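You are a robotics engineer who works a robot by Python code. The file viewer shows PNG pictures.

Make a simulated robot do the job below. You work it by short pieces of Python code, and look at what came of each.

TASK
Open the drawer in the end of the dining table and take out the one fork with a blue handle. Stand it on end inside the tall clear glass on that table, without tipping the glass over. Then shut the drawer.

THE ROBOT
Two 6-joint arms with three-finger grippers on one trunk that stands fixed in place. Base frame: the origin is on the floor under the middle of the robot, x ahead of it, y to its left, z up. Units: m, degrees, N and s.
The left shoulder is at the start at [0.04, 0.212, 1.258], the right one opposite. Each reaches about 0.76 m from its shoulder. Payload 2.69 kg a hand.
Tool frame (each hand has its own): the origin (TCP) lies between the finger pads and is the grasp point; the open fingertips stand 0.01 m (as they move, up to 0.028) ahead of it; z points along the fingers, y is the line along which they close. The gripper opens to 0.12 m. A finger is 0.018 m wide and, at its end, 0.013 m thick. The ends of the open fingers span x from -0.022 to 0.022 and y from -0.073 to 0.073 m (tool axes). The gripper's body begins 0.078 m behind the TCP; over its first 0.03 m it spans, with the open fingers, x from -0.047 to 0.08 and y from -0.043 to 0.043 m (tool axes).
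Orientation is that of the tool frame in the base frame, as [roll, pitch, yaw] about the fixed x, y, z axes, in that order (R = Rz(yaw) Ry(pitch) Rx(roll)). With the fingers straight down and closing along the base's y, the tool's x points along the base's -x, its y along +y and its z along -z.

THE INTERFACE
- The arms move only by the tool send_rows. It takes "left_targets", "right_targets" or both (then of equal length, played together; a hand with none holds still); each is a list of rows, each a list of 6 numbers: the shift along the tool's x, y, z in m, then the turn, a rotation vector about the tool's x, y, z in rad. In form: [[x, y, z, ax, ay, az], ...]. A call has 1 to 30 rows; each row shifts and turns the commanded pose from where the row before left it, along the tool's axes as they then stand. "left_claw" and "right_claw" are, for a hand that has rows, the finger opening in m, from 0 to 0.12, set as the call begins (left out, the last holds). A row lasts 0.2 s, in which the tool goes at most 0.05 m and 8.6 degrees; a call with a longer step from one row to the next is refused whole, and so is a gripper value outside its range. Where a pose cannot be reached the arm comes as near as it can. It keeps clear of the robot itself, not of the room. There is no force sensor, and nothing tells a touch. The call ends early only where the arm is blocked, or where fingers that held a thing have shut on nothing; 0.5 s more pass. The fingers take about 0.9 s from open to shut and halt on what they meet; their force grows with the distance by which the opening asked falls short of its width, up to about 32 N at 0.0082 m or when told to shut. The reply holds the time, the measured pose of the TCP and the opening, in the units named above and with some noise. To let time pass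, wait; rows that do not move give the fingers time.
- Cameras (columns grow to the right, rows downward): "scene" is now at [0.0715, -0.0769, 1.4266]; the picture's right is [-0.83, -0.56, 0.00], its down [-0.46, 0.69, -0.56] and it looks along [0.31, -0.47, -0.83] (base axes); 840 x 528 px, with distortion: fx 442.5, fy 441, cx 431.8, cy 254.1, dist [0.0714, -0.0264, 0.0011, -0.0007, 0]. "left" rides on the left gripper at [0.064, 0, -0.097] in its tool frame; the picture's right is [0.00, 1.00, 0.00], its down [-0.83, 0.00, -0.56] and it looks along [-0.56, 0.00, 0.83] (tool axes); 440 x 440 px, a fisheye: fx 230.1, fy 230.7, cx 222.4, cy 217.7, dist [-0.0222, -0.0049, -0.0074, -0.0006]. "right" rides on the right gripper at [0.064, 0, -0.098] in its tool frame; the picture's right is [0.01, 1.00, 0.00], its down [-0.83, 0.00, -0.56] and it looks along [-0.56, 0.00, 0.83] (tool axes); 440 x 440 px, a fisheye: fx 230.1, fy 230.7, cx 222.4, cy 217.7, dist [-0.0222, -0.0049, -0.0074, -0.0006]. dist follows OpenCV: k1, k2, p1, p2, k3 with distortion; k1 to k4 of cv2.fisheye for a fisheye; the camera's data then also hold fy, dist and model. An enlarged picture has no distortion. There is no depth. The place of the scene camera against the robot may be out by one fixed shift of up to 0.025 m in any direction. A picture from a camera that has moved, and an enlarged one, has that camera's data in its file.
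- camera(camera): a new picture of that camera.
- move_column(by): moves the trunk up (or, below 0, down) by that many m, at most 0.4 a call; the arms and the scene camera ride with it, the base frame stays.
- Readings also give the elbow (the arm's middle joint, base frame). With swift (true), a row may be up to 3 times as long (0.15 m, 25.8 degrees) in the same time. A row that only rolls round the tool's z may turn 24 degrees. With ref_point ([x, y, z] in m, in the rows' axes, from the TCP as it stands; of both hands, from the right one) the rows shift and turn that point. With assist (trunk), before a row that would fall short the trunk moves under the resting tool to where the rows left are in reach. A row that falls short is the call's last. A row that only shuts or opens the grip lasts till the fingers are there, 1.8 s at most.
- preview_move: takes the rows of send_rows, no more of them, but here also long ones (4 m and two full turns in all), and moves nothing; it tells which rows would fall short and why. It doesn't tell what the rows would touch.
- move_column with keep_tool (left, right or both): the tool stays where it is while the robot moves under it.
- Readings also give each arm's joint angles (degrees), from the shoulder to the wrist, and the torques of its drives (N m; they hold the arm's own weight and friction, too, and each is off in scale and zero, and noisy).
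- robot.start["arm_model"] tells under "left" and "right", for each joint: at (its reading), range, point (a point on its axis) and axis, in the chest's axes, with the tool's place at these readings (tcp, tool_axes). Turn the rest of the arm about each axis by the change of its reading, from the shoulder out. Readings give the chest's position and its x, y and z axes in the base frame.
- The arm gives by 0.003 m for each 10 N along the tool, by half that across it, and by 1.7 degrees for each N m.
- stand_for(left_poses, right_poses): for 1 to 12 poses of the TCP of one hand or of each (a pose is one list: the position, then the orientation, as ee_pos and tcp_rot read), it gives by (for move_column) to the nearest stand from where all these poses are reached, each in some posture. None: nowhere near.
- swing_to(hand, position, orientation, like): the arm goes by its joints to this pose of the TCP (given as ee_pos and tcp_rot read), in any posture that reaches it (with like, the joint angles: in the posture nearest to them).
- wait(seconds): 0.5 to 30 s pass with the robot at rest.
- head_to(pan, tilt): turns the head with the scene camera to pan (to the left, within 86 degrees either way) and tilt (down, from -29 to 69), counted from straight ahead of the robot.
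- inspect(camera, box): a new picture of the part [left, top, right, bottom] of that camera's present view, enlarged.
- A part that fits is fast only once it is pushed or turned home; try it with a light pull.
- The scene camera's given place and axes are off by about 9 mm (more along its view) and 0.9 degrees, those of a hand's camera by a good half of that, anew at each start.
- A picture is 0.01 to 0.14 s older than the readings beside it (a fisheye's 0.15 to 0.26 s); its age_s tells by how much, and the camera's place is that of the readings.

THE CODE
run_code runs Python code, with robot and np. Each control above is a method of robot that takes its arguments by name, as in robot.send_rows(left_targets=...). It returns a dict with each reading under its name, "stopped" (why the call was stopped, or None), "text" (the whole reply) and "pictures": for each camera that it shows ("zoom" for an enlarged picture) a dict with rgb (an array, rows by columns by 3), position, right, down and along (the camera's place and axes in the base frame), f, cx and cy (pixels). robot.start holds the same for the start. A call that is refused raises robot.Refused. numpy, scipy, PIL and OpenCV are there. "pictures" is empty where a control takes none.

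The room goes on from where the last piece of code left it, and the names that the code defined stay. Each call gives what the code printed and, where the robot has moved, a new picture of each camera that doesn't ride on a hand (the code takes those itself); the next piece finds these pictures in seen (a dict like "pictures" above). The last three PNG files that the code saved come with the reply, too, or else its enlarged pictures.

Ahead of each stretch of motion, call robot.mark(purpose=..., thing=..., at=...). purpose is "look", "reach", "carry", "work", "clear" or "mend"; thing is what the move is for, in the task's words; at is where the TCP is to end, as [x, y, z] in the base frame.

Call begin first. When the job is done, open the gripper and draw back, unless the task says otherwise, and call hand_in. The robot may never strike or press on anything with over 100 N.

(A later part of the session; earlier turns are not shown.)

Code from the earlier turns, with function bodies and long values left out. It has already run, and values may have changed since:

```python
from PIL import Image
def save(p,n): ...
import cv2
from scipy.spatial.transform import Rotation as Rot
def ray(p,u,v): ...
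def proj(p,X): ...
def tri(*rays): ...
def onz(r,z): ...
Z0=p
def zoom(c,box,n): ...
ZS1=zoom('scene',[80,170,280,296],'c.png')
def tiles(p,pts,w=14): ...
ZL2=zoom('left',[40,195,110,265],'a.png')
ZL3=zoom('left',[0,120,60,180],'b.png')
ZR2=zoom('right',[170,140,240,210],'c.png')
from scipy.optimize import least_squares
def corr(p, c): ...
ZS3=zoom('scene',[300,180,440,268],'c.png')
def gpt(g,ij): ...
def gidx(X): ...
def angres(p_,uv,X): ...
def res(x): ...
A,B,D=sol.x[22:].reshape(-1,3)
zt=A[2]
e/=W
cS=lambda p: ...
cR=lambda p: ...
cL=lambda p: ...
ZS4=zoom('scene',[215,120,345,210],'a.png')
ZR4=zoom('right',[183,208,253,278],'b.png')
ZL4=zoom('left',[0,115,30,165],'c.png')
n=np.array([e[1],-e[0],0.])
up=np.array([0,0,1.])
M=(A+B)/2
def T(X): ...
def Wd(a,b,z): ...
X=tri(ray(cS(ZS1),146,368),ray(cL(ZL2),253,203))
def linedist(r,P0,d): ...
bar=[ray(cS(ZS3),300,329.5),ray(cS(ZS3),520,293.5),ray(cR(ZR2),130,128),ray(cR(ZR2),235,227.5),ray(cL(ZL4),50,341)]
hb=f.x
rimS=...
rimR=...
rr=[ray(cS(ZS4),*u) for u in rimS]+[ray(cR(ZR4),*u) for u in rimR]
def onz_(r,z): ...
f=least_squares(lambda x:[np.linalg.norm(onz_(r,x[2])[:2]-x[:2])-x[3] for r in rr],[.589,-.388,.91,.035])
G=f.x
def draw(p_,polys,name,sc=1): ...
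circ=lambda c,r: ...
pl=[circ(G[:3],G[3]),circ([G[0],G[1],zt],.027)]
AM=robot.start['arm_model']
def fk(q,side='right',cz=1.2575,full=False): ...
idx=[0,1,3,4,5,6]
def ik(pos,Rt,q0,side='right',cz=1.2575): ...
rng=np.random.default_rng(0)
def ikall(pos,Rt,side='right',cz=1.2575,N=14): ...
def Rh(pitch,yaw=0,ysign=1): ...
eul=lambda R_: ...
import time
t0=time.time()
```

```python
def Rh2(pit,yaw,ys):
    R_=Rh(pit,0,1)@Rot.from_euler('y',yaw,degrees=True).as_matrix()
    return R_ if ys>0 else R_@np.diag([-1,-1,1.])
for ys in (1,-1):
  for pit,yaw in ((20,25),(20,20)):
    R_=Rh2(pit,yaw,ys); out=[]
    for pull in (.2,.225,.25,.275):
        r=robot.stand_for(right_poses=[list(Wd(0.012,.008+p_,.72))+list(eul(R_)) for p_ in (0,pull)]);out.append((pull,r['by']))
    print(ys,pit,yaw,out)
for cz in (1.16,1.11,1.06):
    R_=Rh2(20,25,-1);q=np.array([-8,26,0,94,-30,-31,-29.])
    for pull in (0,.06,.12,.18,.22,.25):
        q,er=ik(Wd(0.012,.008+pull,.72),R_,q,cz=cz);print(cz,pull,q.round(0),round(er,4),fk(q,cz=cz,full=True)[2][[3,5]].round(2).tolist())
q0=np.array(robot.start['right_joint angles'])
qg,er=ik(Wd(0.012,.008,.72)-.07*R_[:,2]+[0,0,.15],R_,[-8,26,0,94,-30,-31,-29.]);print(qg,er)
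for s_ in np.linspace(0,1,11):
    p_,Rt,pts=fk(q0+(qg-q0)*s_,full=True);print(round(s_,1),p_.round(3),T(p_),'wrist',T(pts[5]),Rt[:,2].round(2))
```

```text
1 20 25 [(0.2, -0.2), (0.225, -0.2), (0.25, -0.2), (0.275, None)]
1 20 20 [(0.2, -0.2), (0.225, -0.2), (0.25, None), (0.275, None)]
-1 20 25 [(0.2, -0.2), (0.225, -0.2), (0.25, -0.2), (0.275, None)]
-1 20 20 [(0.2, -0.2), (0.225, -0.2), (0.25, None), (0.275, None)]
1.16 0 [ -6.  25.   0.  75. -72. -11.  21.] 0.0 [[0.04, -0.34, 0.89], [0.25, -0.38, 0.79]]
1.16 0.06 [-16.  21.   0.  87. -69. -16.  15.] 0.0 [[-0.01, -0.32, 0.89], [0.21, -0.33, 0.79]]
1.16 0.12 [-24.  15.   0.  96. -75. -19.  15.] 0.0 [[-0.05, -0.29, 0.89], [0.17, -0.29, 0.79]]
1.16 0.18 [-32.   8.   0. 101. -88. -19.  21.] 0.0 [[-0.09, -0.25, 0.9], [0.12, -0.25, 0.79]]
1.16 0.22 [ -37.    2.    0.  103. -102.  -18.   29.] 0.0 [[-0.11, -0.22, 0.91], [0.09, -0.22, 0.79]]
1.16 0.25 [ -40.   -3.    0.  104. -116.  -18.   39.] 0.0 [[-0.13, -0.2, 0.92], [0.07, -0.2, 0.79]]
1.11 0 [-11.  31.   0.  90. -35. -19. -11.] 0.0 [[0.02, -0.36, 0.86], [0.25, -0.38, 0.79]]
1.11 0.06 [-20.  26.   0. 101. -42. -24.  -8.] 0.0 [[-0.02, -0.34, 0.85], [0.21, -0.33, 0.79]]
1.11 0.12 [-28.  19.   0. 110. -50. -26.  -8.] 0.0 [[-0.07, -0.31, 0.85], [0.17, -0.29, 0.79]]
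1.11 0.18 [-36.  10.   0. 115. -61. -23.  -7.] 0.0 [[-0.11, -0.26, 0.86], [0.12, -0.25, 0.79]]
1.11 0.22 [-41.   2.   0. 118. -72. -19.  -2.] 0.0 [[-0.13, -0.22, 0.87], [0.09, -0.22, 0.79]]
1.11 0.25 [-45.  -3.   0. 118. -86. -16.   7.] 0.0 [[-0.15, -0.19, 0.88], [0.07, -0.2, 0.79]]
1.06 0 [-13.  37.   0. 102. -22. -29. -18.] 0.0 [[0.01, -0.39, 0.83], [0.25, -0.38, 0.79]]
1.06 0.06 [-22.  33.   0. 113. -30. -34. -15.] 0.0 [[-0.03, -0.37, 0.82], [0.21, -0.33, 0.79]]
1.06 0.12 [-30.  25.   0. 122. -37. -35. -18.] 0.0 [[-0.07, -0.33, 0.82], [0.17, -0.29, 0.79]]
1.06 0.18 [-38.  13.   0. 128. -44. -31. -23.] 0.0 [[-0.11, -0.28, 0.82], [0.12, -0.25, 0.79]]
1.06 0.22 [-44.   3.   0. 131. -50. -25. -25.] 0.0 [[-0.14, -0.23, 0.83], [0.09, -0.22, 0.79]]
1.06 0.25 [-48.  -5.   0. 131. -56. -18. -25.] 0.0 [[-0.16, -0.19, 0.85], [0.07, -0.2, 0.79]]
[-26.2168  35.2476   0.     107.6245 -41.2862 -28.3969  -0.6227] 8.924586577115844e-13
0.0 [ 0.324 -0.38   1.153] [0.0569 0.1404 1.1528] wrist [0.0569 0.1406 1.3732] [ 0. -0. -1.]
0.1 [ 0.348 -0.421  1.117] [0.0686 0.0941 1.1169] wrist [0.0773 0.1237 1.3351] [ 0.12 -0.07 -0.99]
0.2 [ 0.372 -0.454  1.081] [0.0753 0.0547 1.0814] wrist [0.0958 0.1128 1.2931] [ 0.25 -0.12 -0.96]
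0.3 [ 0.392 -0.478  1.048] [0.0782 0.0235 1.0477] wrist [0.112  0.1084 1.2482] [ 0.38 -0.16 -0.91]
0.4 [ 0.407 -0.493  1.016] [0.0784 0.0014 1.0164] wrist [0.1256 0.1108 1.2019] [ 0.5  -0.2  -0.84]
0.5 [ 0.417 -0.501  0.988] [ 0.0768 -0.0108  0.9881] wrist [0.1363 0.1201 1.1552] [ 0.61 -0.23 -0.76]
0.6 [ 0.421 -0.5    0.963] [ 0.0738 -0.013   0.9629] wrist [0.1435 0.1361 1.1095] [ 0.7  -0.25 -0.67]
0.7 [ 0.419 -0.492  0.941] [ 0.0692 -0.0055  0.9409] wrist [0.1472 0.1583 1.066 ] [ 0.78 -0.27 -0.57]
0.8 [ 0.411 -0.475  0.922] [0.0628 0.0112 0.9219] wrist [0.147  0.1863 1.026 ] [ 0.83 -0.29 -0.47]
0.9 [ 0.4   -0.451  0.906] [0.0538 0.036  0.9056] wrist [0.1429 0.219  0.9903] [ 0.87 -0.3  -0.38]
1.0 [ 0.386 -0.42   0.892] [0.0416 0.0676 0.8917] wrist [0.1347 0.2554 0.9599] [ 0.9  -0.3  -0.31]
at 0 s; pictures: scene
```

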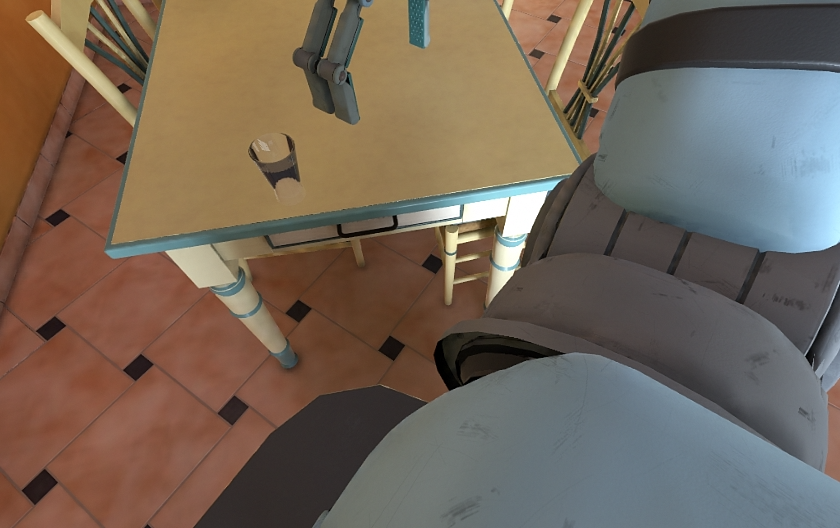

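```python
RH=Rh2(20,25,-1)
bar=Wd(0.008,hb[0],hb[1])
grasp=bar-0.006*RH[:,2]
pre=grasp-0.095*RH[:,2]
print(T(grasp),T(pre))
qg,er=ik(pre+[0,0,.19],RH,[-26,35,0,108,-41,-28,0.]);print(qg,er)
robot.mark(purpose='reach',thing='drawer handle',at=grasp.tolist())
r=robot.swing_to(hand='right',position=(pre+[0,0,.19]).tolist(),orientation=eul(RH).tolist(),like=qg.tolist())
print(r['text'])
if r['stopped'] is None and np.linalg.norm(np.array(r['right_ee_pos'])-pre-[0,0,.19])<.01:
    r=robot.move_column(by=-0.19);print(r['text'])
last=r
R1=robot.camera(camera='right')['pictures']['right']
hl=[Wd(-.055,-.035,hb[1]),Wd(-.055,*hb),Wd(.055,*hb),Wd(.055,-.035,hb[1])]
def dense(pl,k=12): return [a+(b-a)*t for a,b in zip(pl[:-1],pl[1:]) for t in np.linspace(0,1,k)]
draw(cR(R1),[dense(hl),dense([A,B],60),dense([Wd(-.42,.009,.7724),Wd(.42,.009,.7724)],60),circ(G[:3],G[3])],'a.png',2)
```

```text
[0.0105 0.0035 0.7195] [0.0507 0.0844 0.7489]
[-33.7796  45.2085   0.     121.0848 -36.9245 -39.7183   2.631 ] 4.1194138791878523e-13
clock: 2.9
left_ee_pos: [0.552, 0.2126, 1.0297]
left_tcp_rot: [179.9, 0.0, 180.0]
left_grip_width: 0.1197
left_joint angles: [68.6, 0.0, 0.0, 45.9, 0.0, -114.5, 0.0]
left_joint torques: [16.54, 1.56, 1.66, 5.1, -0.11, -0.04, -0.06]
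left_elbow: [0.3226, 0.212, 1.1734]
right_ee_pos: [0.3688, -0.4152, 0.9398]
right_tcp_rot: [-108.2, 8.3, -111.4]
right_grip_width: 0.1202
right_joint angles: [-33.6, 44.9, 0.0, 121.2, -36.7, -40.1, 2.1]
right_joint torques: [2.63, 5.9, -0.05, 3.89, -0.87, 0.16, 0.03]
right_elbow: [-0.0523, -0.4186, 1.0701]
trunk travel left (down, up): [-0.385, 0.113]
chest position: [-0.0003, 0.0001, 1.2574]
chest axes: [[1.0, 0.0, 0.0], [0.0, 1.0, 0.0], [0.0, 0.0, 1.0]]
head pan, tilt: [-56.3, 55.9]
clock: 5.7
left_ee_pos: [0.5534, 0.2126, 0.8411]
left_tcp_rot: [179.9, 0.0, 180.0]
left_grip_width: 0.1197
left_joint angles: [68.7, 0.1, 0.0, 46.0, 0.0, -114.6, 0.0]
left_joint torques: [16.41, 2.32, 1.57, 4.98, -0.09, 0.08, -0.08]
left_elbow: [0.3214, 0.214, 0.9877]
right_ee_pos: [0.3676, -0.415, 0.75]
right_tcp_rot: [-108.4, 8.3, -111.4]
right_grip_width: 0.1202
right_joint angles: [-33.7, 45.2, 0.0, 121.3, -36.5, -40.2, 2.3]
right_joint torques: [2.63, 5.75, 0.02, 3.78, -0.93, 0.15, 0.05]
right_elbow: [-0.0528, -0.4205, 0.8824]
trunk travel left (down, up): [-0.195, 0.303]
chest position: [0.0001, -0.0009, 1.068]
chest axes: [[1.0, 0.0, 0.0], [0.0, 1.0, 0.0001], [0.0, -0.0001, 1.0]]
head pan, tilt: [-56.3, 55.9]
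at 6 s; pictures: scene, a.png
```

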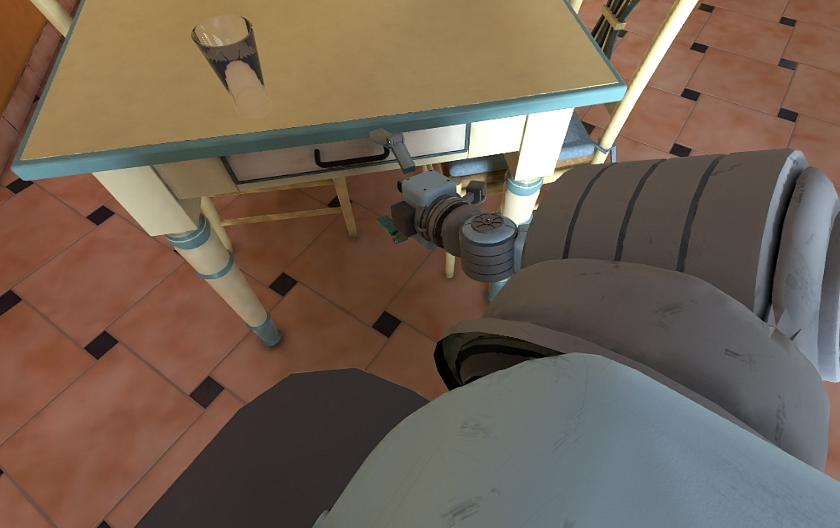

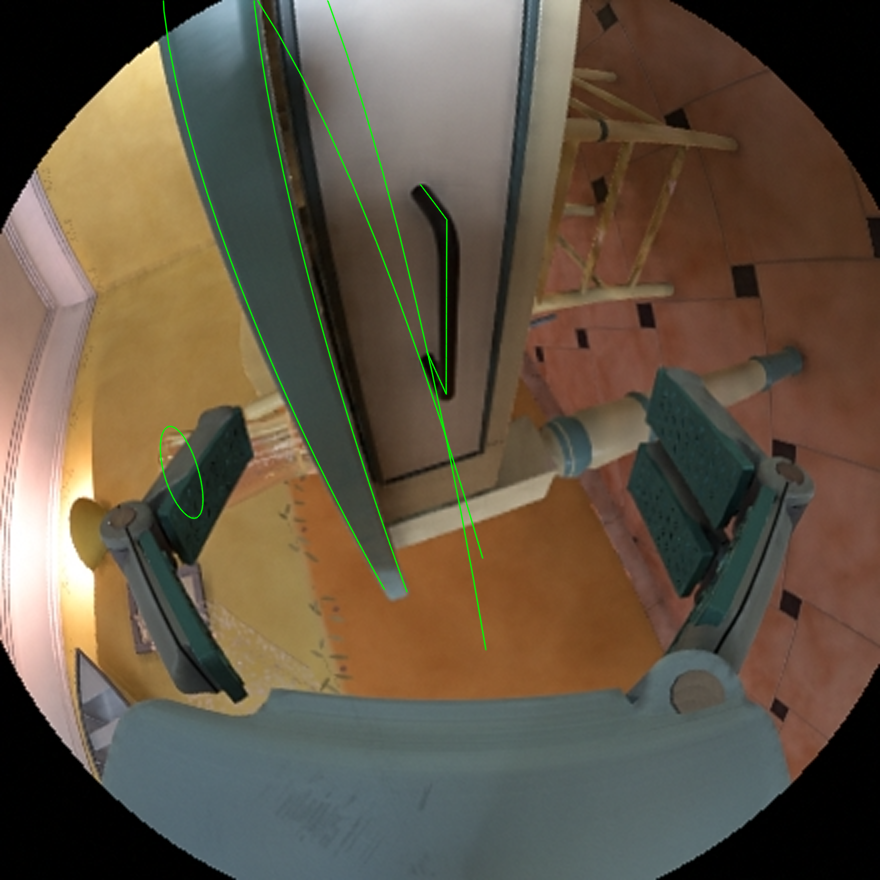

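```python
from scipy.spatial.transform import Slerp
def pose(r): return np.array(r['right_ee_pos']),Rot.from_euler('xyz',r['right_tcp_rot'],degrees=True).as_matrix()
def rows_from(poses):
    out=[]
    for (p0,R0_),(p1,R1_) in zip(poses[:-1],poses[1:]):
        out.append(list(map(float,np.r_[R0_.T@(p1-p0),Rot.from_matrix(R0_.T@R1_).as_rotvec()])))
    return out
def seg(a,b,N,ease=True):
    t=np.arange(1,N+1)/N
    if ease: t=0.5*t+0.5*(0.5-0.5*np.cos(np.pi*t))
    sl=Slerp([0,1],Rot.from_matrix([a[1],b[1]]))
    return [(a[0]+(b[0]-a[0])*s,sl(min(s,1)).as_matrix()) for s in t]
bar=Wd(0.006,hb[0],hb[1]-0.001); grasp=bar-0.010*RH[:,2]
cur=pose(last)
path=[cur]+seg(cur,(grasp,RH),7)
pv=robot.preview_move(right_targets=rows_from(path+seg((grasp,RH),(grasp+.28*n,RH),14,False)));print(pv['text'])
robot.mark(purpose='reach',thing='drawer handle',at=grasp.tolist())
last=robot.send_rows(right_targets=rows_from(path),right_claw=0.034)
def show(r): print('stopped',r['stopped'],'T',T(r['right_ee_pos']),r['right_tcp_rot'],'w',r['right_grip_width'],'q',r['right_joint angles'],'tq',r['right_joint torques'],'cz',r['chest position'][2])
show(last);print(T(grasp),list(last['pictures']))
R2=robot.camera(camera='right')['pictures']['right']
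draw(cR(R2),[dense(hl),[np.array(last['right_ee_pos'])]],'a.png',2)
z=zoom('scene',[280,100,460,213],'b.png')
```

```text
right hand would fall short: row 21 (row 21: the arm would meet the robot's body; short by 0.006 m and 0.0 degrees; no clear posture reaches the last pose from here; it does with the tool turned by [5.0, 14.0, 2.0] degrees about the base axes; with assist the robot looks for a place from which the rows are in reach)
stopped None T [0.0091 0.0067 0.7192] [-108.1, 8.3, -111.0] w 0.0341 q [-12.3, 35.4, 0.0, 99.6, -23.5, -26.8, -18.5] tq [5.79, 6.75, 0.02, 4.51, -0.49, 0.48, -0.01] cz 1.068
[0.0102 0.0069 0.7197] []
at 8 s; pictures: scene, a.png, b.png
```

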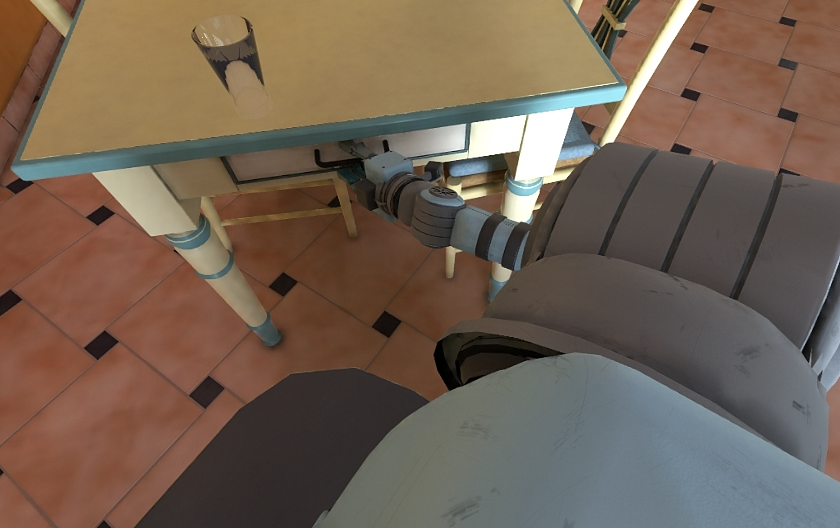

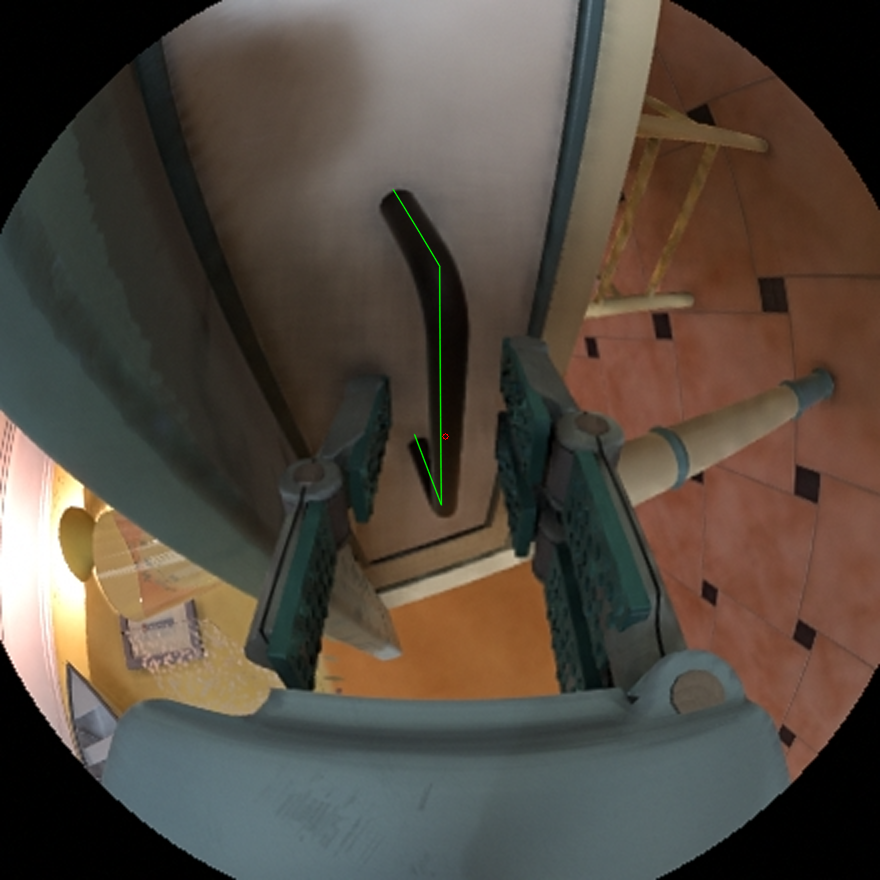

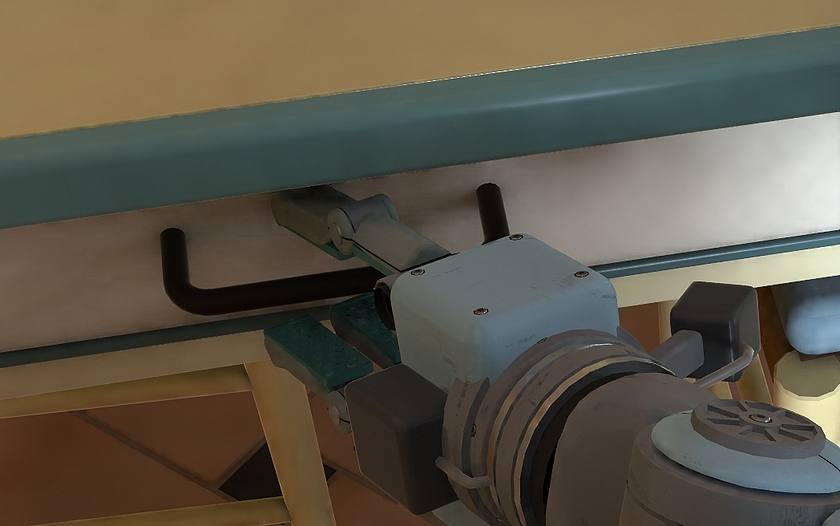

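```python
robot.mark(purpose='work',thing='drawer',at=(grasp+.18*n).tolist())
last=robot.send_rows(right_targets=[[0]*6],right_claw=0.0);show(last)
if 0.004<last['right_grip_width']<0.016:
    cur=pose(last); p_closed=cur[0].copy()
    last=robot.send_rows(right_targets=rows_from([cur]+seg(cur,(cur[0]+.18*n,cur[1]),13)));show(last)
R3=robot.camera(camera='right')['pictures']['right']
draw(cR(R3),[],'a.png',2)
ZS5=zoom('scene',[190,90,540,310],'b.png')
```

```text
stopped None T [0.009  0.0063 0.7197] [-108.0, 8.1, -110.8] w 0.0081 q [-12.3, 35.5, 0.0, 99.6, -23.2, -26.9, -19.0] tq [3.58, 6.4, -0.07, 4.0, -0.21, 0.35, 0.17] cz 1.068
stopped None T [0.0077 0.1857 0.7212] [-108.1, 7.8, -111.1] w 0.0081 q [-37.0, 11.8, 0.0, 125.9, -45.8, -29.6, -22.1] tq [-1.86, 2.01, -0.06, 4.23, -0.26, -0.38, 0.2] cz 1.0692
at 11 s; pictures: scene, a.png, b.png
```

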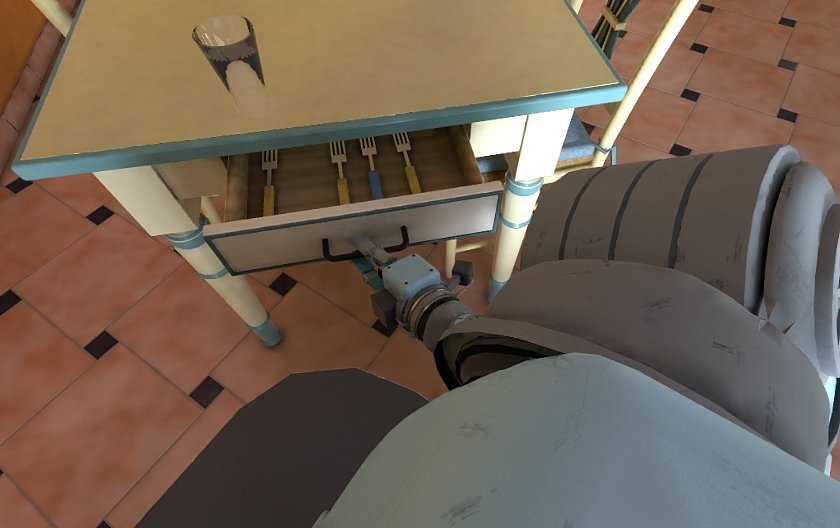

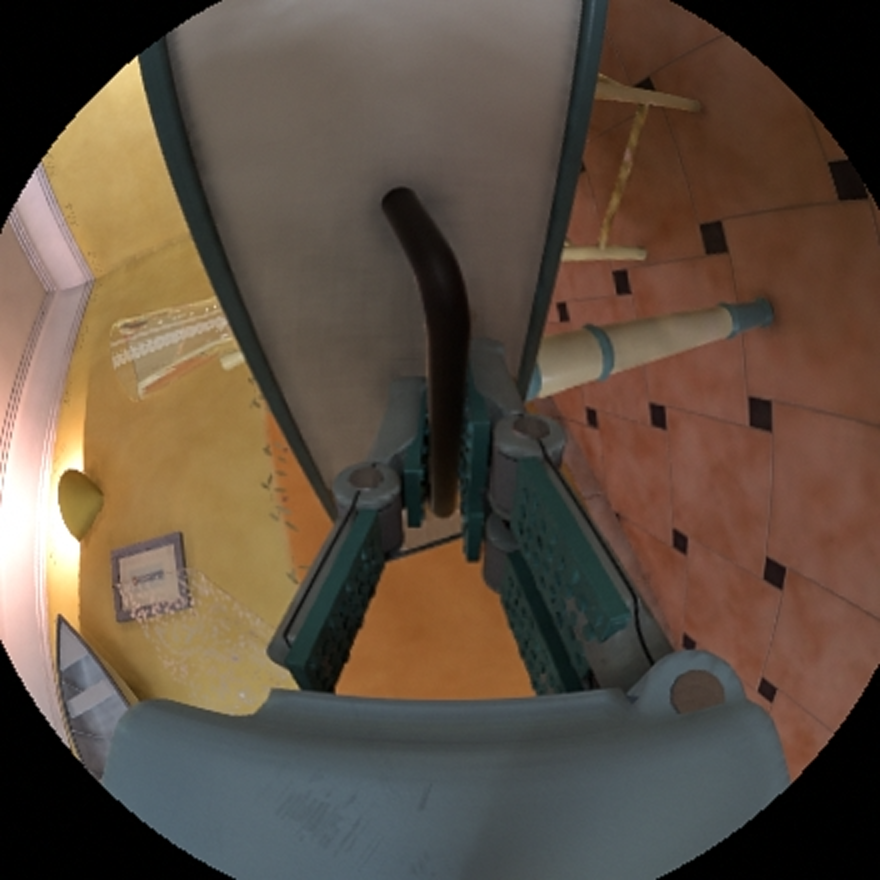

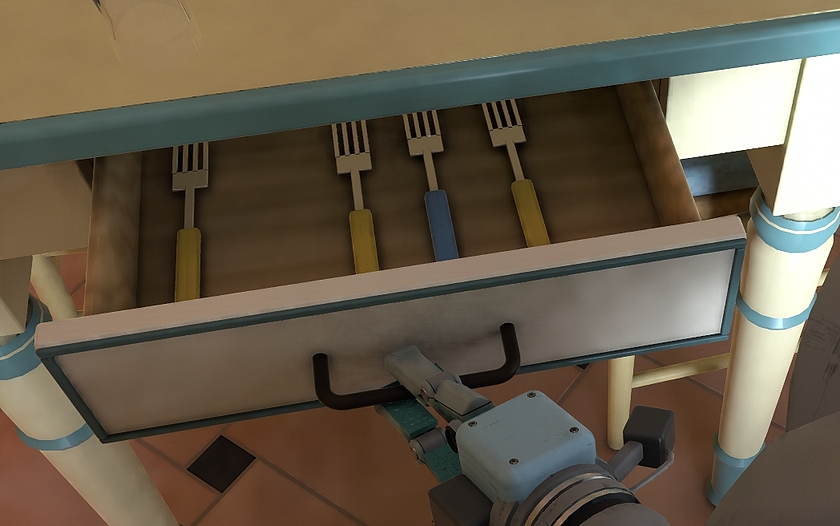

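```python
z5=cS(ZS5)
for zz in (0.675,0.685):
    print(zz)
    for nm,u in (('blue handle start',(434,191)),('blue last seen',(447,259)),('tines last seen',(420,112)),('head base',(426,153)),('yL',(360,211)),('yR',(522,181))):
        print(nm,T(onz(ray(z5,*u),zz)))
def onn(r,nn):
    o,d=r; return o+d*(nn-(o-M)@n)/(d@n)
for u in ((36,348),(746,238),(103,442),(730,339)): print(T(onn(ray(z5,*u),0.145)))
for u in ((37,324),(738,215),(92,230),(137,230),(655,150),(680,150)): print(T(onz(ray(z5,*u),0.765)))
ZS6=zoom('scene',[310,120,450,208],'b.png')
```

```text
0.675
blue handle start [ 0.0257 -0.0175  0.675 ]
blue last seen [0.0263 0.0459 0.675 ]
tines last seen [ 0.0258 -0.0992  0.675 ]
head base [ 0.0249 -0.0558  0.675 ]
yL [-0.0265 -0.009   0.675 ]
yR [ 0.0876 -0.0147  0.675 ]
0.685
blue handle start [ 0.0257 -0.0076  0.685 ]
blue last seen [0.0262 0.0547 0.685 ]
tines last seen [ 0.0257 -0.0879  0.685 ]
head base [ 0.0248 -0.0451  0.685 ]
yL [-0.0257  0.0008  0.685 ]
yR [ 0.0863 -0.0048  0.685 ]
[-0.1923  0.145   0.7688]
[0.1908 0.145  0.7676]
[-0.1928  0.145   0.6738]
[0.1935 0.145  0.6716]
[-0.1947  0.1256  0.765 ]
[0.1924 0.1251 0.765 ]
[-0.1692  0.0628  0.765 ]
[-0.1442  0.0679  0.765 ]
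[0.1585 0.0647 0.765 ]
[0.1731 0.0676 0.765 ]
at 11 s; pictures: b.png
```

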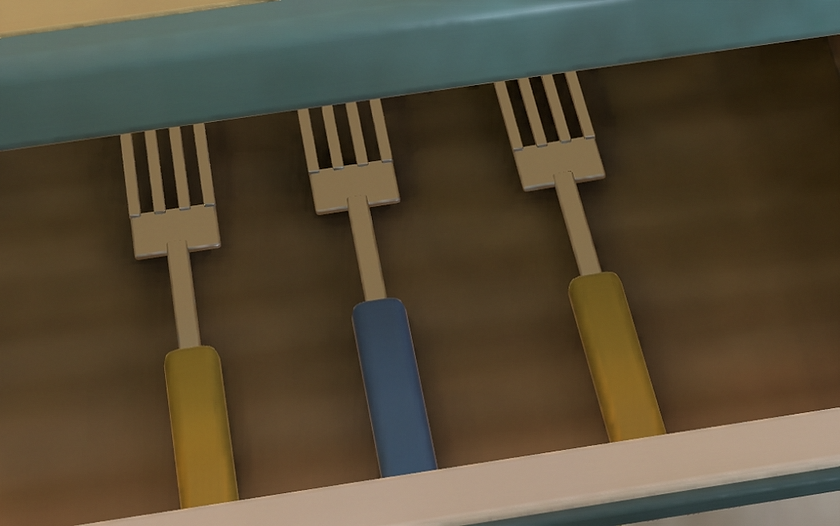

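```python
cur=pose(last)
for more in (.06,.07,.08):
    a=(cur[0]+more*n,cur[1]); b=(a[0]-.04*cur[1][:,2],cur[1]); c=(b[0]+[0,0,.08],cur[1])
    print(more,robot.preview_move(right_targets=rows_from([cur]+seg(cur,a,4)+seg(a,b,4,False)+seg(b,c,4,False)))['text'])
def Rpick(phi,yaw=0):
    f_=Rot.from_euler('z',yaw,degrees=True).apply(-n);t=np.radians(phi)
    z=-up*np.cos(t)+f_*np.sin(t); x=-f_*np.cos(t)-up*np.sin(t); return np.c_[x,np.cross(z,x),z]
def Rput(phi,az):
    d=np.array([np.cos(np.radians(az)),np.sin(np.radians(az)),0]);t=np.radians(phi)
    z=d*np.cos(t)-up*np.sin(t); x=up*np.cos(t)+d*np.sin(t); return np.c_[x,np.cross(z,x),z]
for cz in (1.068,1.16,1.25):
    print('cz',cz)
    for z_ in (.71,.83):
        print(' pick',z_,[q.round(0).tolist() for q in ikall(Wd(.026,.115,z_),Rpick(0),cz=cz)])
    for az in (-70,-45,-20,10,30):
        for z_ in (1.08,.95):
            print(' put',az,z_,[q.round(0).tolist() for q in ikall(np.array([G[0],G[1],z_]),Rput(0,az),cz=cz) if q[1]<90])
```

```text
0.06 right hand would fall short: row 11, 12 (row 11: joint 3 at its end (1 is at the shoulder); short by 0.014 m and 0.0 degrees; the last pose is in reach with the trunk moved by 0.05 m; with assist the robot looks for a place from which the rows are in reach)
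0.07 right hand would fall short: row 11, 12 (row 11: joint 3 at its end (1 is at the shoulder); short by 0.014 m and 0.0 degrees; the last pose is in reach with the trunk moved by 0.05 m; with assist the robot looks for a place from which the rows are in reach)
0.08 right hand would fall short: row 9, 10, 11, 12 (row 9: the arm would meet the robot's body; short by 0.02 m and 0.0 degrees; the last pose is in reach with the trunk moved by 0.1 m; with assist the robot looks for a place from which the rows are in reach)
cz 1.068
 pick 0.71 [[-63.0, 144.0, 0.0, 100.0, 129.0, -20.0, 61.0], [17.0, 36.0, 0.0, 99.0, 38.0, -115.0, 51.0], [17.0, 36.0, 0.0, 100.0, -142.0, 115.0, -129.0], [-63.0, 144.0, 0.0, 100.0, -51.0, 20.0, -119.0]]
 pick 0.83 [[-39.0, 139.0, 0.0, 107.0, 126.0, -40.0, 62.0]]
 put -70 1.08 [[61.0, -4.0, 0.0, 67.0, 99.0, 76.0, 50.0]]
 put -70 0.95 [[49.0, -4.0, 0.0, 60.0, 93.0, 73.0, 70.0], [49.0, -4.0, 0.0, 60.0, -87.0, -73.0, -110.0]]
 put -45 1.08 [[49.0, 4.0, 0.0, 98.0, -46.0, -67.0, -154.0]]
 put -45 0.95 [[33.0, 4.0, 0.0, 92.0, 123.0, 55.0, 46.0], [33.0, 4.0, 0.0, 92.0, -57.0, -55.0, -134.0]]
 put -20 1.08 [[42.0, 25.0, 0.0, 109.0, -3.0, -65.0, -160.0]]
 put -20 0.95 [[23.0, 22.0, 0.0, 103.0, -15.0, -43.0, -148.0]]
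 put 10 1.08 [[38.0, 48.0, 0.0, 97.0, -124.0, 43.0, -3.0]]
 put 10 0.95 [[21.0, 43.0, 0.0, 92.0, -114.0, 24.0, -21.0], [21.0, 43.0, 0.0, 92.0, 66.0, -24.0, 159.0]]
 put 30 1.08 [[48.0, 48.0, 0.0, 74.0, 97.0, -55.0, 136.0], [48.0, 48.0, 0.0, 74.0, -83.0, 55.0, -44.0]]
 put 30 0.95 [[33.0, 44.0, 0.0, 68.0, -67.0, 48.0, -69.0], [33.0, 44.0, 0.0, 68.0, 113.0, -48.0, 111.0]]
cz 1.16
 pick 0.71 [[13.0, 29.0, 0.0, 86.0, 29.0, -99.0, 43.0], [13.0, 29.0, 0.0, 86.0, -151.0, 99.0, -137.0]]
 pick 0.83 [[-57.0, 142.0, 0.0, 102.0, -54.0, 24.0, -117.0], [-57.0, 142.0, 0.0, 102.0, 126.0, -24.0, 63.0]]
 put -70 1.08 [[52.0, -4.0, 0.0, 64.0, 95.0, 74.0, 63.0], [52.0, -4.0, 0.0, 64.0, -85.0, -74.0, -117.0]]
 put -70 0.95 [[48.0, -4.0, 0.0, 40.0, -93.0, -73.0, -88.0], [48.0, -4.0, 0.0, 40.0, 87.0, 73.0, 92.0]]
 put -45 1.08 [[37.0, 4.0, 0.0, 95.0, 127.0, 58.0, 39.0], [37.0, 4.0, 0.0, 95.0, -53.0, -58.0, -141.0]]
 put -45 0.95 [[27.0, 3.0, 0.0, 79.0, 109.0, 47.0, 68.0], [27.0, 3.0, 0.0, 79.0, -71.0, -47.0, -112.0]]
 put -20 1.08 [[28.0, 24.0, 0.0, 106.0, -10.0, -50.0, -152.0]]
 put -20 0.95 [[17.0, 19.0, 0.0, 91.0, -32.0, -27.0, -133.0], [17.0, 19.0, 0.0, 91.0, 148.0, 27.0, 47.0]]
 put 10 1.08 [[25.0, 45.0, 0.0, 95.0, -120.0, 29.0, -12.0], [25.0, 45.0, 0.0, 95.0, 60.0, -29.0, 168.0]]
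 put 10 0.95 [[17.0, 36.0, 0.0, 79.0, -80.0, 18.0, -65.0], [17.0, 36.0, 0.0, 79.0, 100.0, -18.0, 115.0]]
 put 30 1.08 [[35.0, 46.0, 0.0, 71.0, 109.0, -48.0, 120.0], [35.0, 46.0, 0.0, 71.0, -71.0, 48.0, -60.0]]
 put 30 0.95 [[31.0, 38.0, 0.0, 51.0, -58.0, 53.0, -91.0], [31.0, 38.0, 0.0, 51.0, 122.0, -53.0, 89.0]]
cz 1.25
 pick 0.71 [[15.0, 23.0, 0.0, 63.0, 22.0, -80.0, 34.0], [15.0, 23.0, 0.0, 63.0, -158.0, 80.0, -146.0]]
 pick 0.83 [[14.0, 31.0, 0.0, 91.0, 31.0, -105.0, 45.0], [14.0, 31.0, 0.0, 91.0, -149.0, 105.0, -135.0]]
 put -70 1.08 [[47.0, -4.0, 0.0, 51.0, 90.0, 73.0, 81.0], [47.0, -4.0, 0.0, 51.0, -90.0, -73.0, -99.0]]
 put -70 0.95 []
 put -45 1.08 [[29.0, 3.0, 0.0, 86.0, -64.0, -50.0, -123.0], [29.0, 3.0, 0.0, 86.0, 116.0, 50.0, 57.0]]
 put -45 0.95 [[27.0, 3.0, 0.0, 57.0, -94.0, -44.0, -81.0], [27.0, 3.0, 0.0, 57.0, 86.0, 44.0, 99.0]]
 put -20 1.08 [[19.0, 20.0, 0.0, 97.0, 157.0, 34.0, 39.0], [19.0, 20.0, 0.0, 97.0, -23.0, -34.0, -141.0]]
 put -20 0.95 [[16.0, 15.0, 0.0, 71.0, -83.0, -15.0, -82.0], [16.0, 15.0, 0.0, 71.0, 97.0, 15.0, 98.0]]
 put 10 1.08 [[18.0, 39.0, 0.0, 85.0, 81.0, -19.0, 138.0], [18.0, 39.0, 0.0, 85.0, -99.0, 19.0, -42.0]]
 put 10 0.95 [[20.0, 29.0, 0.0, 56.0, 138.0, -28.0, 67.0], [20.0, 29.0, 0.0, 56.0, -42.0, 28.0, -113.0]]
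 put 30 1.08 [[31.0, 41.0, 0.0, 60.0, 119.0, -50.0, 99.0], [31.0, 41.0, 0.0, 60.0, -61.0, 50.0, -81.0]]
 put 30 0.95 []
at 11 s; pictures: scene
```

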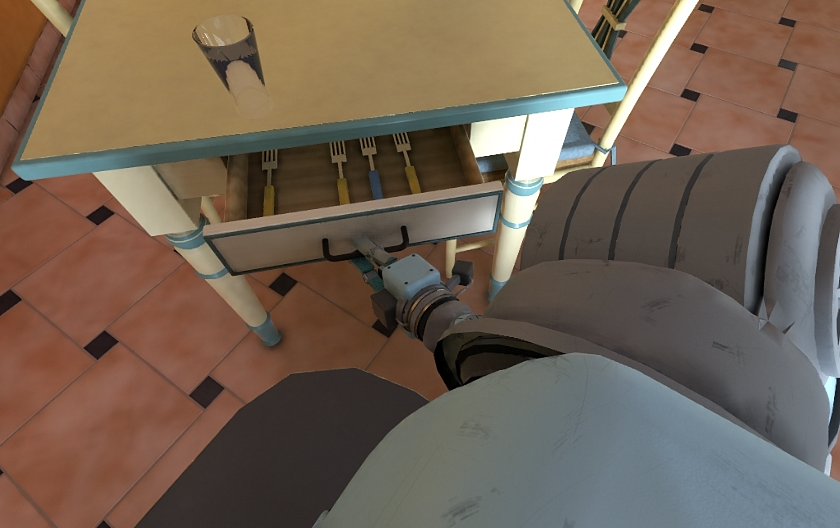

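```python
cur=pose(last)
robot.mark(purpose='work',thing='drawer',at=(cur[0]+.07*n).tolist())
for k in range(2):
    cur=pose(last)
    last=robot.send_rows(right_targets=rows_from([cur]+seg(cur,(cur[0]+.035*n,cur[1]),3,False)));show(last)
    if last['stopped'] or (np.array(last['right_ee_pos'])-cur[0])@n<.031 or last['right_grip_width']<.005: break
R4=robot.camera(camera='right')['pictures']['right']
draw(cR(R4),[],'a.png',2)
ZS7=zoom('scene',[190,90,540,310],'b.png')
```

```text
stopped None T [0.0078 0.219  0.7207] [-108.2, 7.8, -110.9] w 0.0081 q [-41.7, 4.0, 0.0, 128.1, -50.5, -24.9, -24.2] tq [-2.03, 0.88, -0.06, 5.77, -0.5, -0.17, 0.16] cz 1.0692
stopped None T [0.0082 0.2547 0.7209] [-108.1, 7.8, -110.9] w 0.0081 q [-47.2, -4.4, 0.0, 129.1, -58.7, -18.0, -22.4] tq [-4.28, 0.12, -0.06, 5.2, -0.48, -1.16, 0.22] cz 1.0685
at 13 s; pictures: scene, a.png, b.png
```

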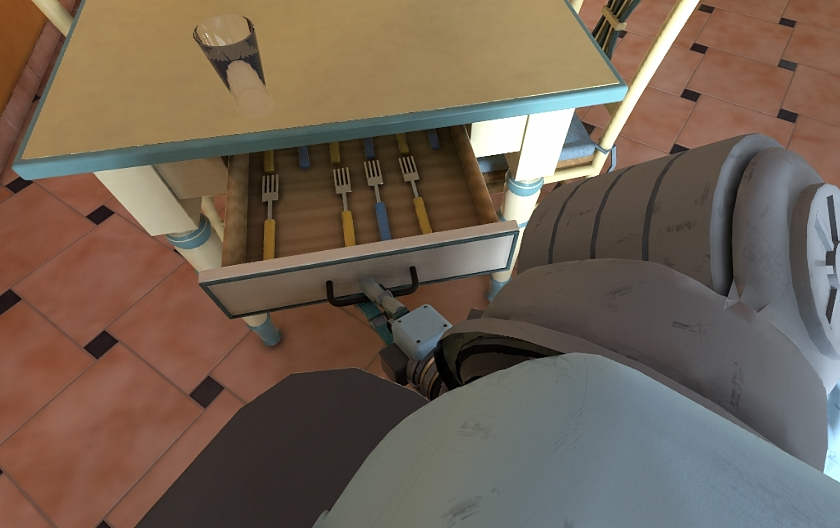

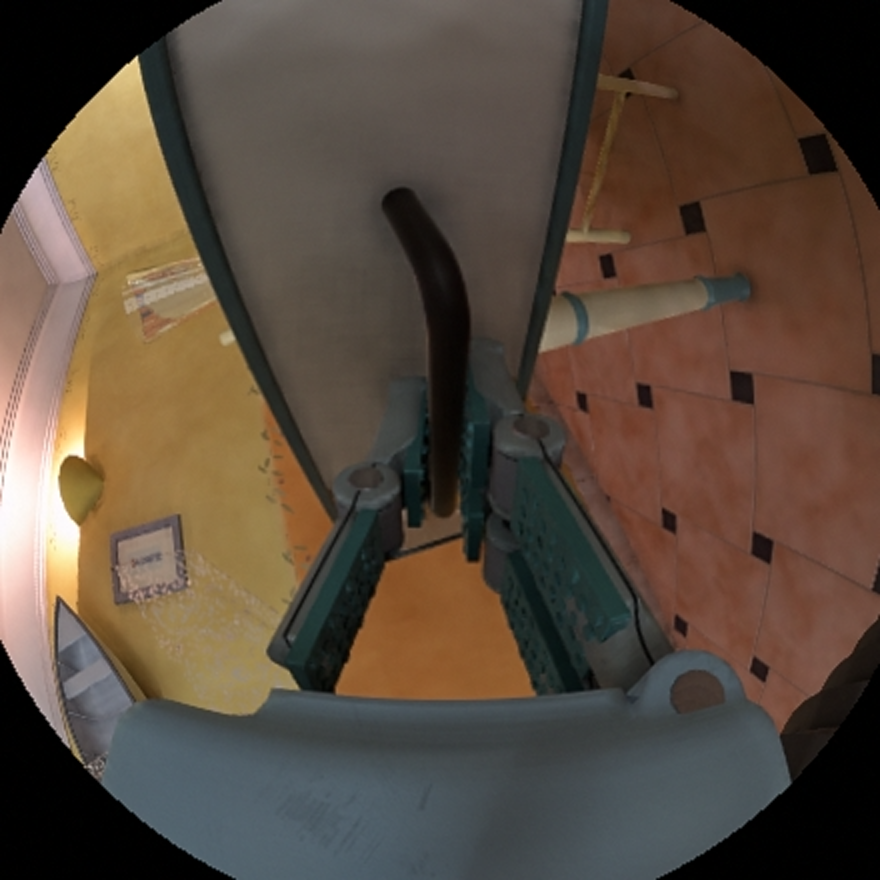

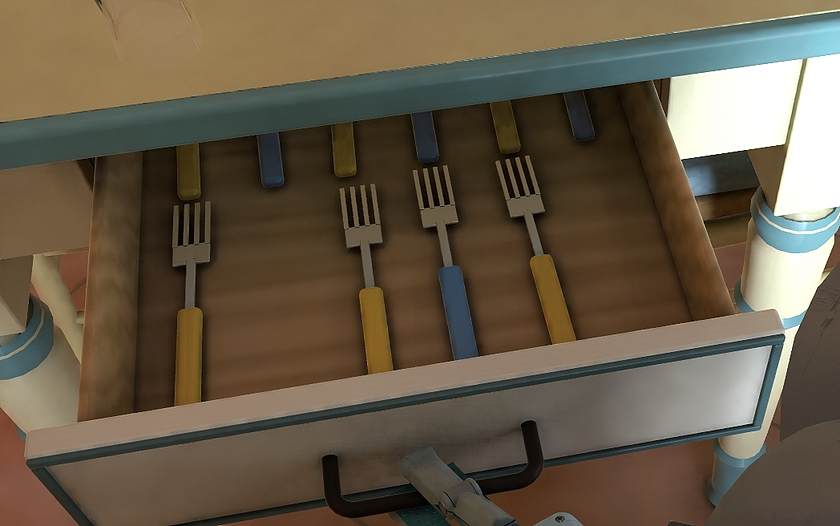

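```python
p_open=np.array(last['right_ee_pos']); pulled=(p_open-p_closed)@n; print(pulled)
z7=cS(ZS7)
def sh(r,d): return (r[0]+d,r[1])
for nm,u5,u7 in (('handle start',(434,191),(449,266)),('head base',(426,153),(440,224))):
    X=tri(sh(ray(z5,*u5),.069*n),ray(z7,*u7));print(nm,T(X[0]),X[1])
ZS8=zoom('scene',[305,150,455,244],'b.png')
cur=pose(last); b=(cur[0]-.038*cur[1][:,2],cur[1])
rows=[[0]*6]*2+rows_from([cur]+seg(cur,b,4))
pv=robot.preview_move(right_targets=rows);print(pv['text'])
if 'short' not in pv['text'] or 'would fall short' not in pv['text']:
    robot.mark(purpose='clear',thing='drawer handle',at=b[0].tolist())
    last=robot.send_rows(right_targets=rows,right_claw=0.038);show(last)
R5=robot.camera(camera='right')['pictures']['right']
hl2=[h+pulled*n for h in hl]
draw(cR(R5),[dense(hl2)],'a.png',2)
```

```text
0.24847654085270854
handle start [0.0258 0.0568 0.6803] [0.0001, 0.0001]
head base [0.0249 0.0196 0.681 ] [0.0001, 0.0001]
every row is in reach
stopped None T [0.0264 0.2902 0.7313] [-108.3, 8.5, -110.9] w 0.0378 q [-56.1, -8.9, 0.0, 132.6, -72.7, -12.3, -10.1] tq [-3.53, -1.01, -0.06, 5.41, -0.27, 0.43, 0.02] cz 1.0692
at 15 s; pictures: scene, b.png, a.png
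```

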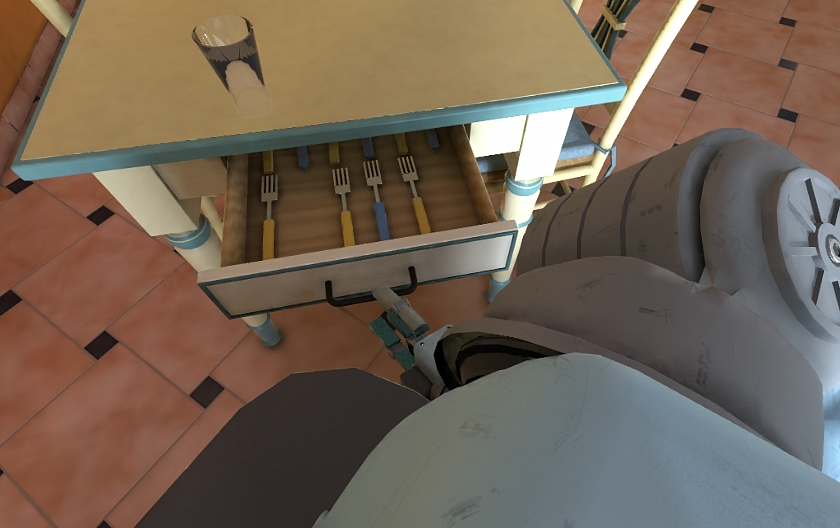

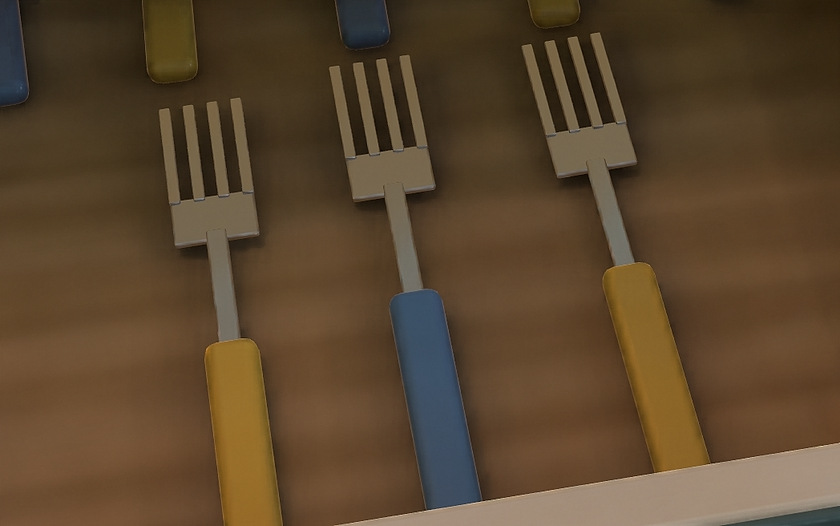

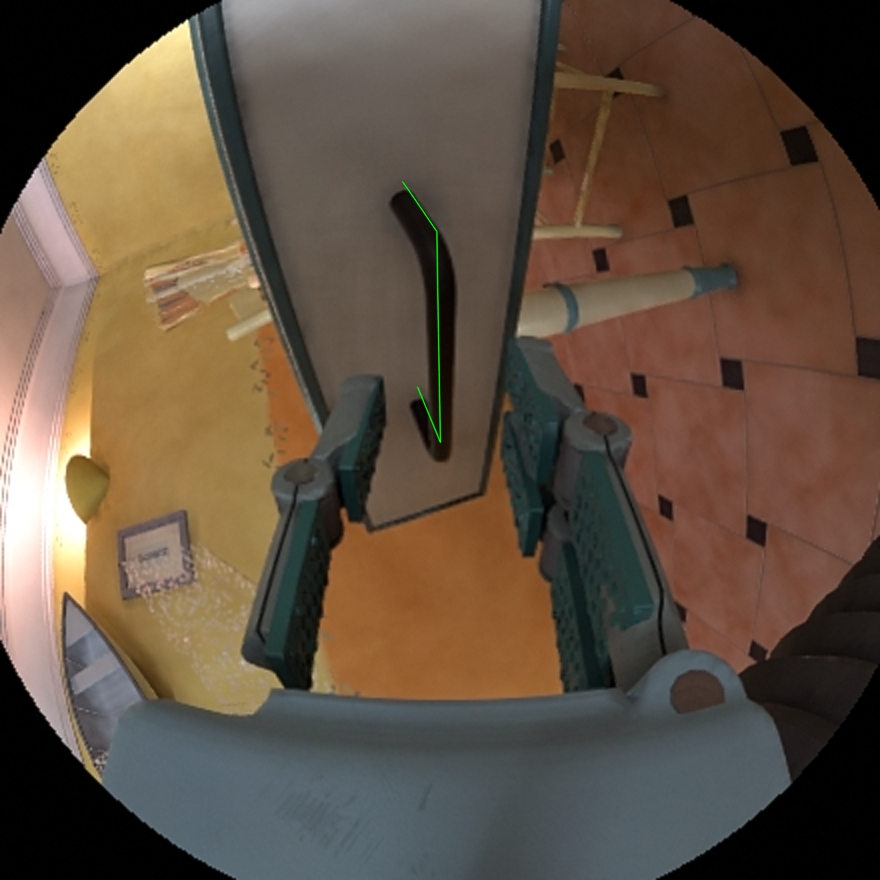

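```python
def Rfork(yaw,tilt):
    # yaw about vertical from the pick pose; tilt: tines down
    return Rot.from_euler('z',yaw,degrees=True).as_matrix()@Rpick(0)@Rot.from_euler('y',tilt,degrees=True).as_matrix()
print(Rfork(-120,90).round(2),Rput(0,15.3).round(2))
from scipy.interpolate import PchipInterpolator as PC
def track(poses,q,cz):
    out=[]
    for p_,R_ in poses:
        q,er=ik(p_,R_,q,cz=cz);out.append(np.r_[q,er*1000])
    return np.array(out)
Gt=T(G[:3])
def carry(yawf,ztop=1.09):
    Rf=Rfork(yawf,90); pf=T(np.array([G[0],G[1],ztop])-.022*Rf[:,2])
    K=np.array([[0,.026,.115,.708,0,0],[2,.026,.12,.73,0,0],[8,.01,.14,.78,-40,18],[13,-.01,.13,.90,-68,42],[19,-.05,.06,1.05,yawf+20,74],[25,*pf,yawf,90]])
    f=PC(K[:,0],K[:,1:]); ps=[(Wd(*v[:3]),Rfork(*v[3:])) for v in f(np.arange(0,26))]
    return ps+seg(ps[-1],(ps[-1][0]-[0,0,.13],Rf),6,False)
for cz in (1.17,1.21,1.25):
    for yawf in (-120,-105,-95):
        tr=track(carry(yawf),[15,23,0,63,22,-80,34.],cz)
        print(cz,yawf,'err',tr[:,7].max().round(1),'min',tr[:,idx].min(0).round(0),'max',tr[:,idx].max(0).round(0),'maxstep',np.abs(np.diff(tr[:,idx],axis=0)).max(0).round(0),'end',tr[-1,idx].round(0))
```

```text
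[[ 0.    0.26  0.96]
 [ 0.   -0.96  0.26]
 [ 1.    0.   -0.  ]] [[ 0.    0.26  0.96]
 [ 0.   -0.96  0.26]
 [ 1.    0.    0.  ]]
1.17 -120 err 15.7 min [ -16.   28.   78.   28. -108.   42.] max [ 20.  90. 105. 164. -13. 155.] maxstep [10. 11.  4. 45. 16. 39.] end [ 14.  41.  78. 118. -23. 102.]
1.17 -105 err 0.0 min [   2.   28.   55.   28. -108.   42.] max [ 31.  75.  96. 134. -47. 118.] maxstep [4. 6. 5. 9. 8. 9.] end [ 27.  41.  55. 127. -53.  89.]
1.17 -95 err 0.9 min [   6.   28.   12.   28. -108.   42.] max [ 53.  68.  96. 124. -68. 117.] maxstep [ 8.  6. 18.  9.  7. 11.] end [ 53.  39.  12. 116. -80.  73.]
1.21 -120 err 5.9 min [ -23.   25.   70.   24. -101.   38.] max [ 17.  90. 103. 164. -17. 142.] maxstep [10. 11.  5. 30. 14. 20.] end [ 14.  37.  70. 129. -27.  86.]
1.21 -105 err 0.0 min [   2.   25.   42.   24. -101.   38.] max [ 30.  68.  92. 132. -47. 113.] maxstep [4. 5. 8. 9. 7. 9.] end [ 30.  38.  42. 128. -58.  79.]
1.21 -95 err 12.3 min [   5.   25.   12.   24. -101.   38.] max [ 54.  62.  91. 123. -69. 112.] maxstep [ 9.  5. 20. 10.  6. 12.] end [ 49.  37.  12. 119. -78.  69.]
1.25 -120 err 0.0 min [-14.  22.  59.  22. -94.  34.] max [ 17.  74.  99. 145. -20. 125.] maxstep [ 5.  6.  6. 12. 11. 10.] end [ 17.  33.  59. 137. -33.  72.]
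1.25 -105 err 1.6 min [  2.  22.  12.  22. -94.  34.] max [ 43.  62.  87. 130. -49. 108.] maxstep [10.  5. 21.  9.  8. 11.] end [ 43.  34.  12. 127. -70.  61.]
1.25 -95 err 25.3 min [  5.  22.  12.  22. -94.  34.] max [ 51.  57.  86. 122. -71. 106.] maxstep [ 5.  5. 13.  9.  5.  8.] end [ 45.  35.  12. 121. -75.  65.]
at 15 s; pictures: none, as the robot has not moved
```

```python
above=(Wd(.026,.115,.80),Rpick(0))
robot.mark(purpose='reach',thing='fork with a blue handle',at=Wd(.026,.115,.708).tolist())
last=robot.move_column(by=0.16);show(last)
cz=last['chest position'][2]; cur=pose(last); qc=np.array(last['right_joint angles'])
path=[cur]+seg(cur,above,16)
tr=track(path,qc,cz)
for (p_,R_),q in zip(path,tr): print(T(p_),q.round(0))
print(robot.preview_move(right_targets=rows_from(path))['text'], np.degrees(np.linalg.norm(np.array(rows_from(path))[:,3:],axis=1)).max())
ZS9=zoom('scene',[250,200,480,345],'b.png')
```

```text
stopped None T [0.0269 0.2893 0.8901] [-108.3, 8.5, -110.8] w 0.0378 q [-56.1, -8.7, 0.0, 132.5, -73.3, -12.3, -9.4] tq [-3.49, -1.02, -0.07, 5.58, -0.25, 0.39, 0.01] cz 1.2257
[0.0269 0.2893 0.8901] [-56.  -9.   0. 133. -72. -12. -11.   0.]
[0.0269 0.283  0.8869] [-54. -10.   0. 134. -60. -16. -21.   0.]
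[0.0268 0.2751 0.8828] [-52. -12.   0. 134. -51. -21. -27.   0.]
[0.0268 0.2656 0.8779] [-48. -13.   0. 135. -46. -28. -30.   0.]
[0.0267 0.2548 0.8722] [-44. -14.   0. 136. -42. -37. -30.   0.]
[0.0266 0.2427 0.866 ] [-38. -13.   0. 136. -40. -48. -28.   0.]
[0.0266 0.2297 0.8593] [-32. -11.   0. 136. -37. -60. -24.   0.]
[0.0265 0.2161 0.8523] [-25.  -6.   0. 135. -34. -73. -17.   0.]
[0.0264 0.2022 0.845 ] [-17.  -1.   0. 132. -29. -86.  -9.   0.]
[0.0264 0.1882 0.8378] [-11.   6.   0. 129. -21. -96.   1.   0.]
[0.0263 0.1746 0.8308] [  -5.   12.    0.  124.  -12. -103.   11.    0.]
[0.0262 0.1616 0.8241] [  -1.   17.    0.  118.   -2. -107.   21.    0.]
[0.0262 0.1496 0.8179] [   3.   22.    0.  112.    8. -108.   30.    0.]
[0.0261 0.1387 0.8122] [   7.   25.    0.  106.   16. -107.   36.    0.]
[0.0261 0.1292 0.8073] [   9.   28.    0.  100.   22. -106.   40.    0.]
[0.026  0.1213 0.8032] [  12.   30.    0.   95.   27. -105.   43.    0.]
[0.026 0.115 0.8  ] [  14.   31.    0.   90.   31. -104.   45.    0.]
right hand would fall short: row 2, 3, 4, 5, 6, 7, 8, 9, 10, 11, 12, 13, 14, 15, 16 (row 2: the arm would meet the robot's body; short by 0.005 m and 3.0 degrees; another posture of the arm reaches the last pose; with assist the robot looks for a place from which the rows are in reach) 9.843861903454279
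at 18 s; pictures: scene, b.png
```

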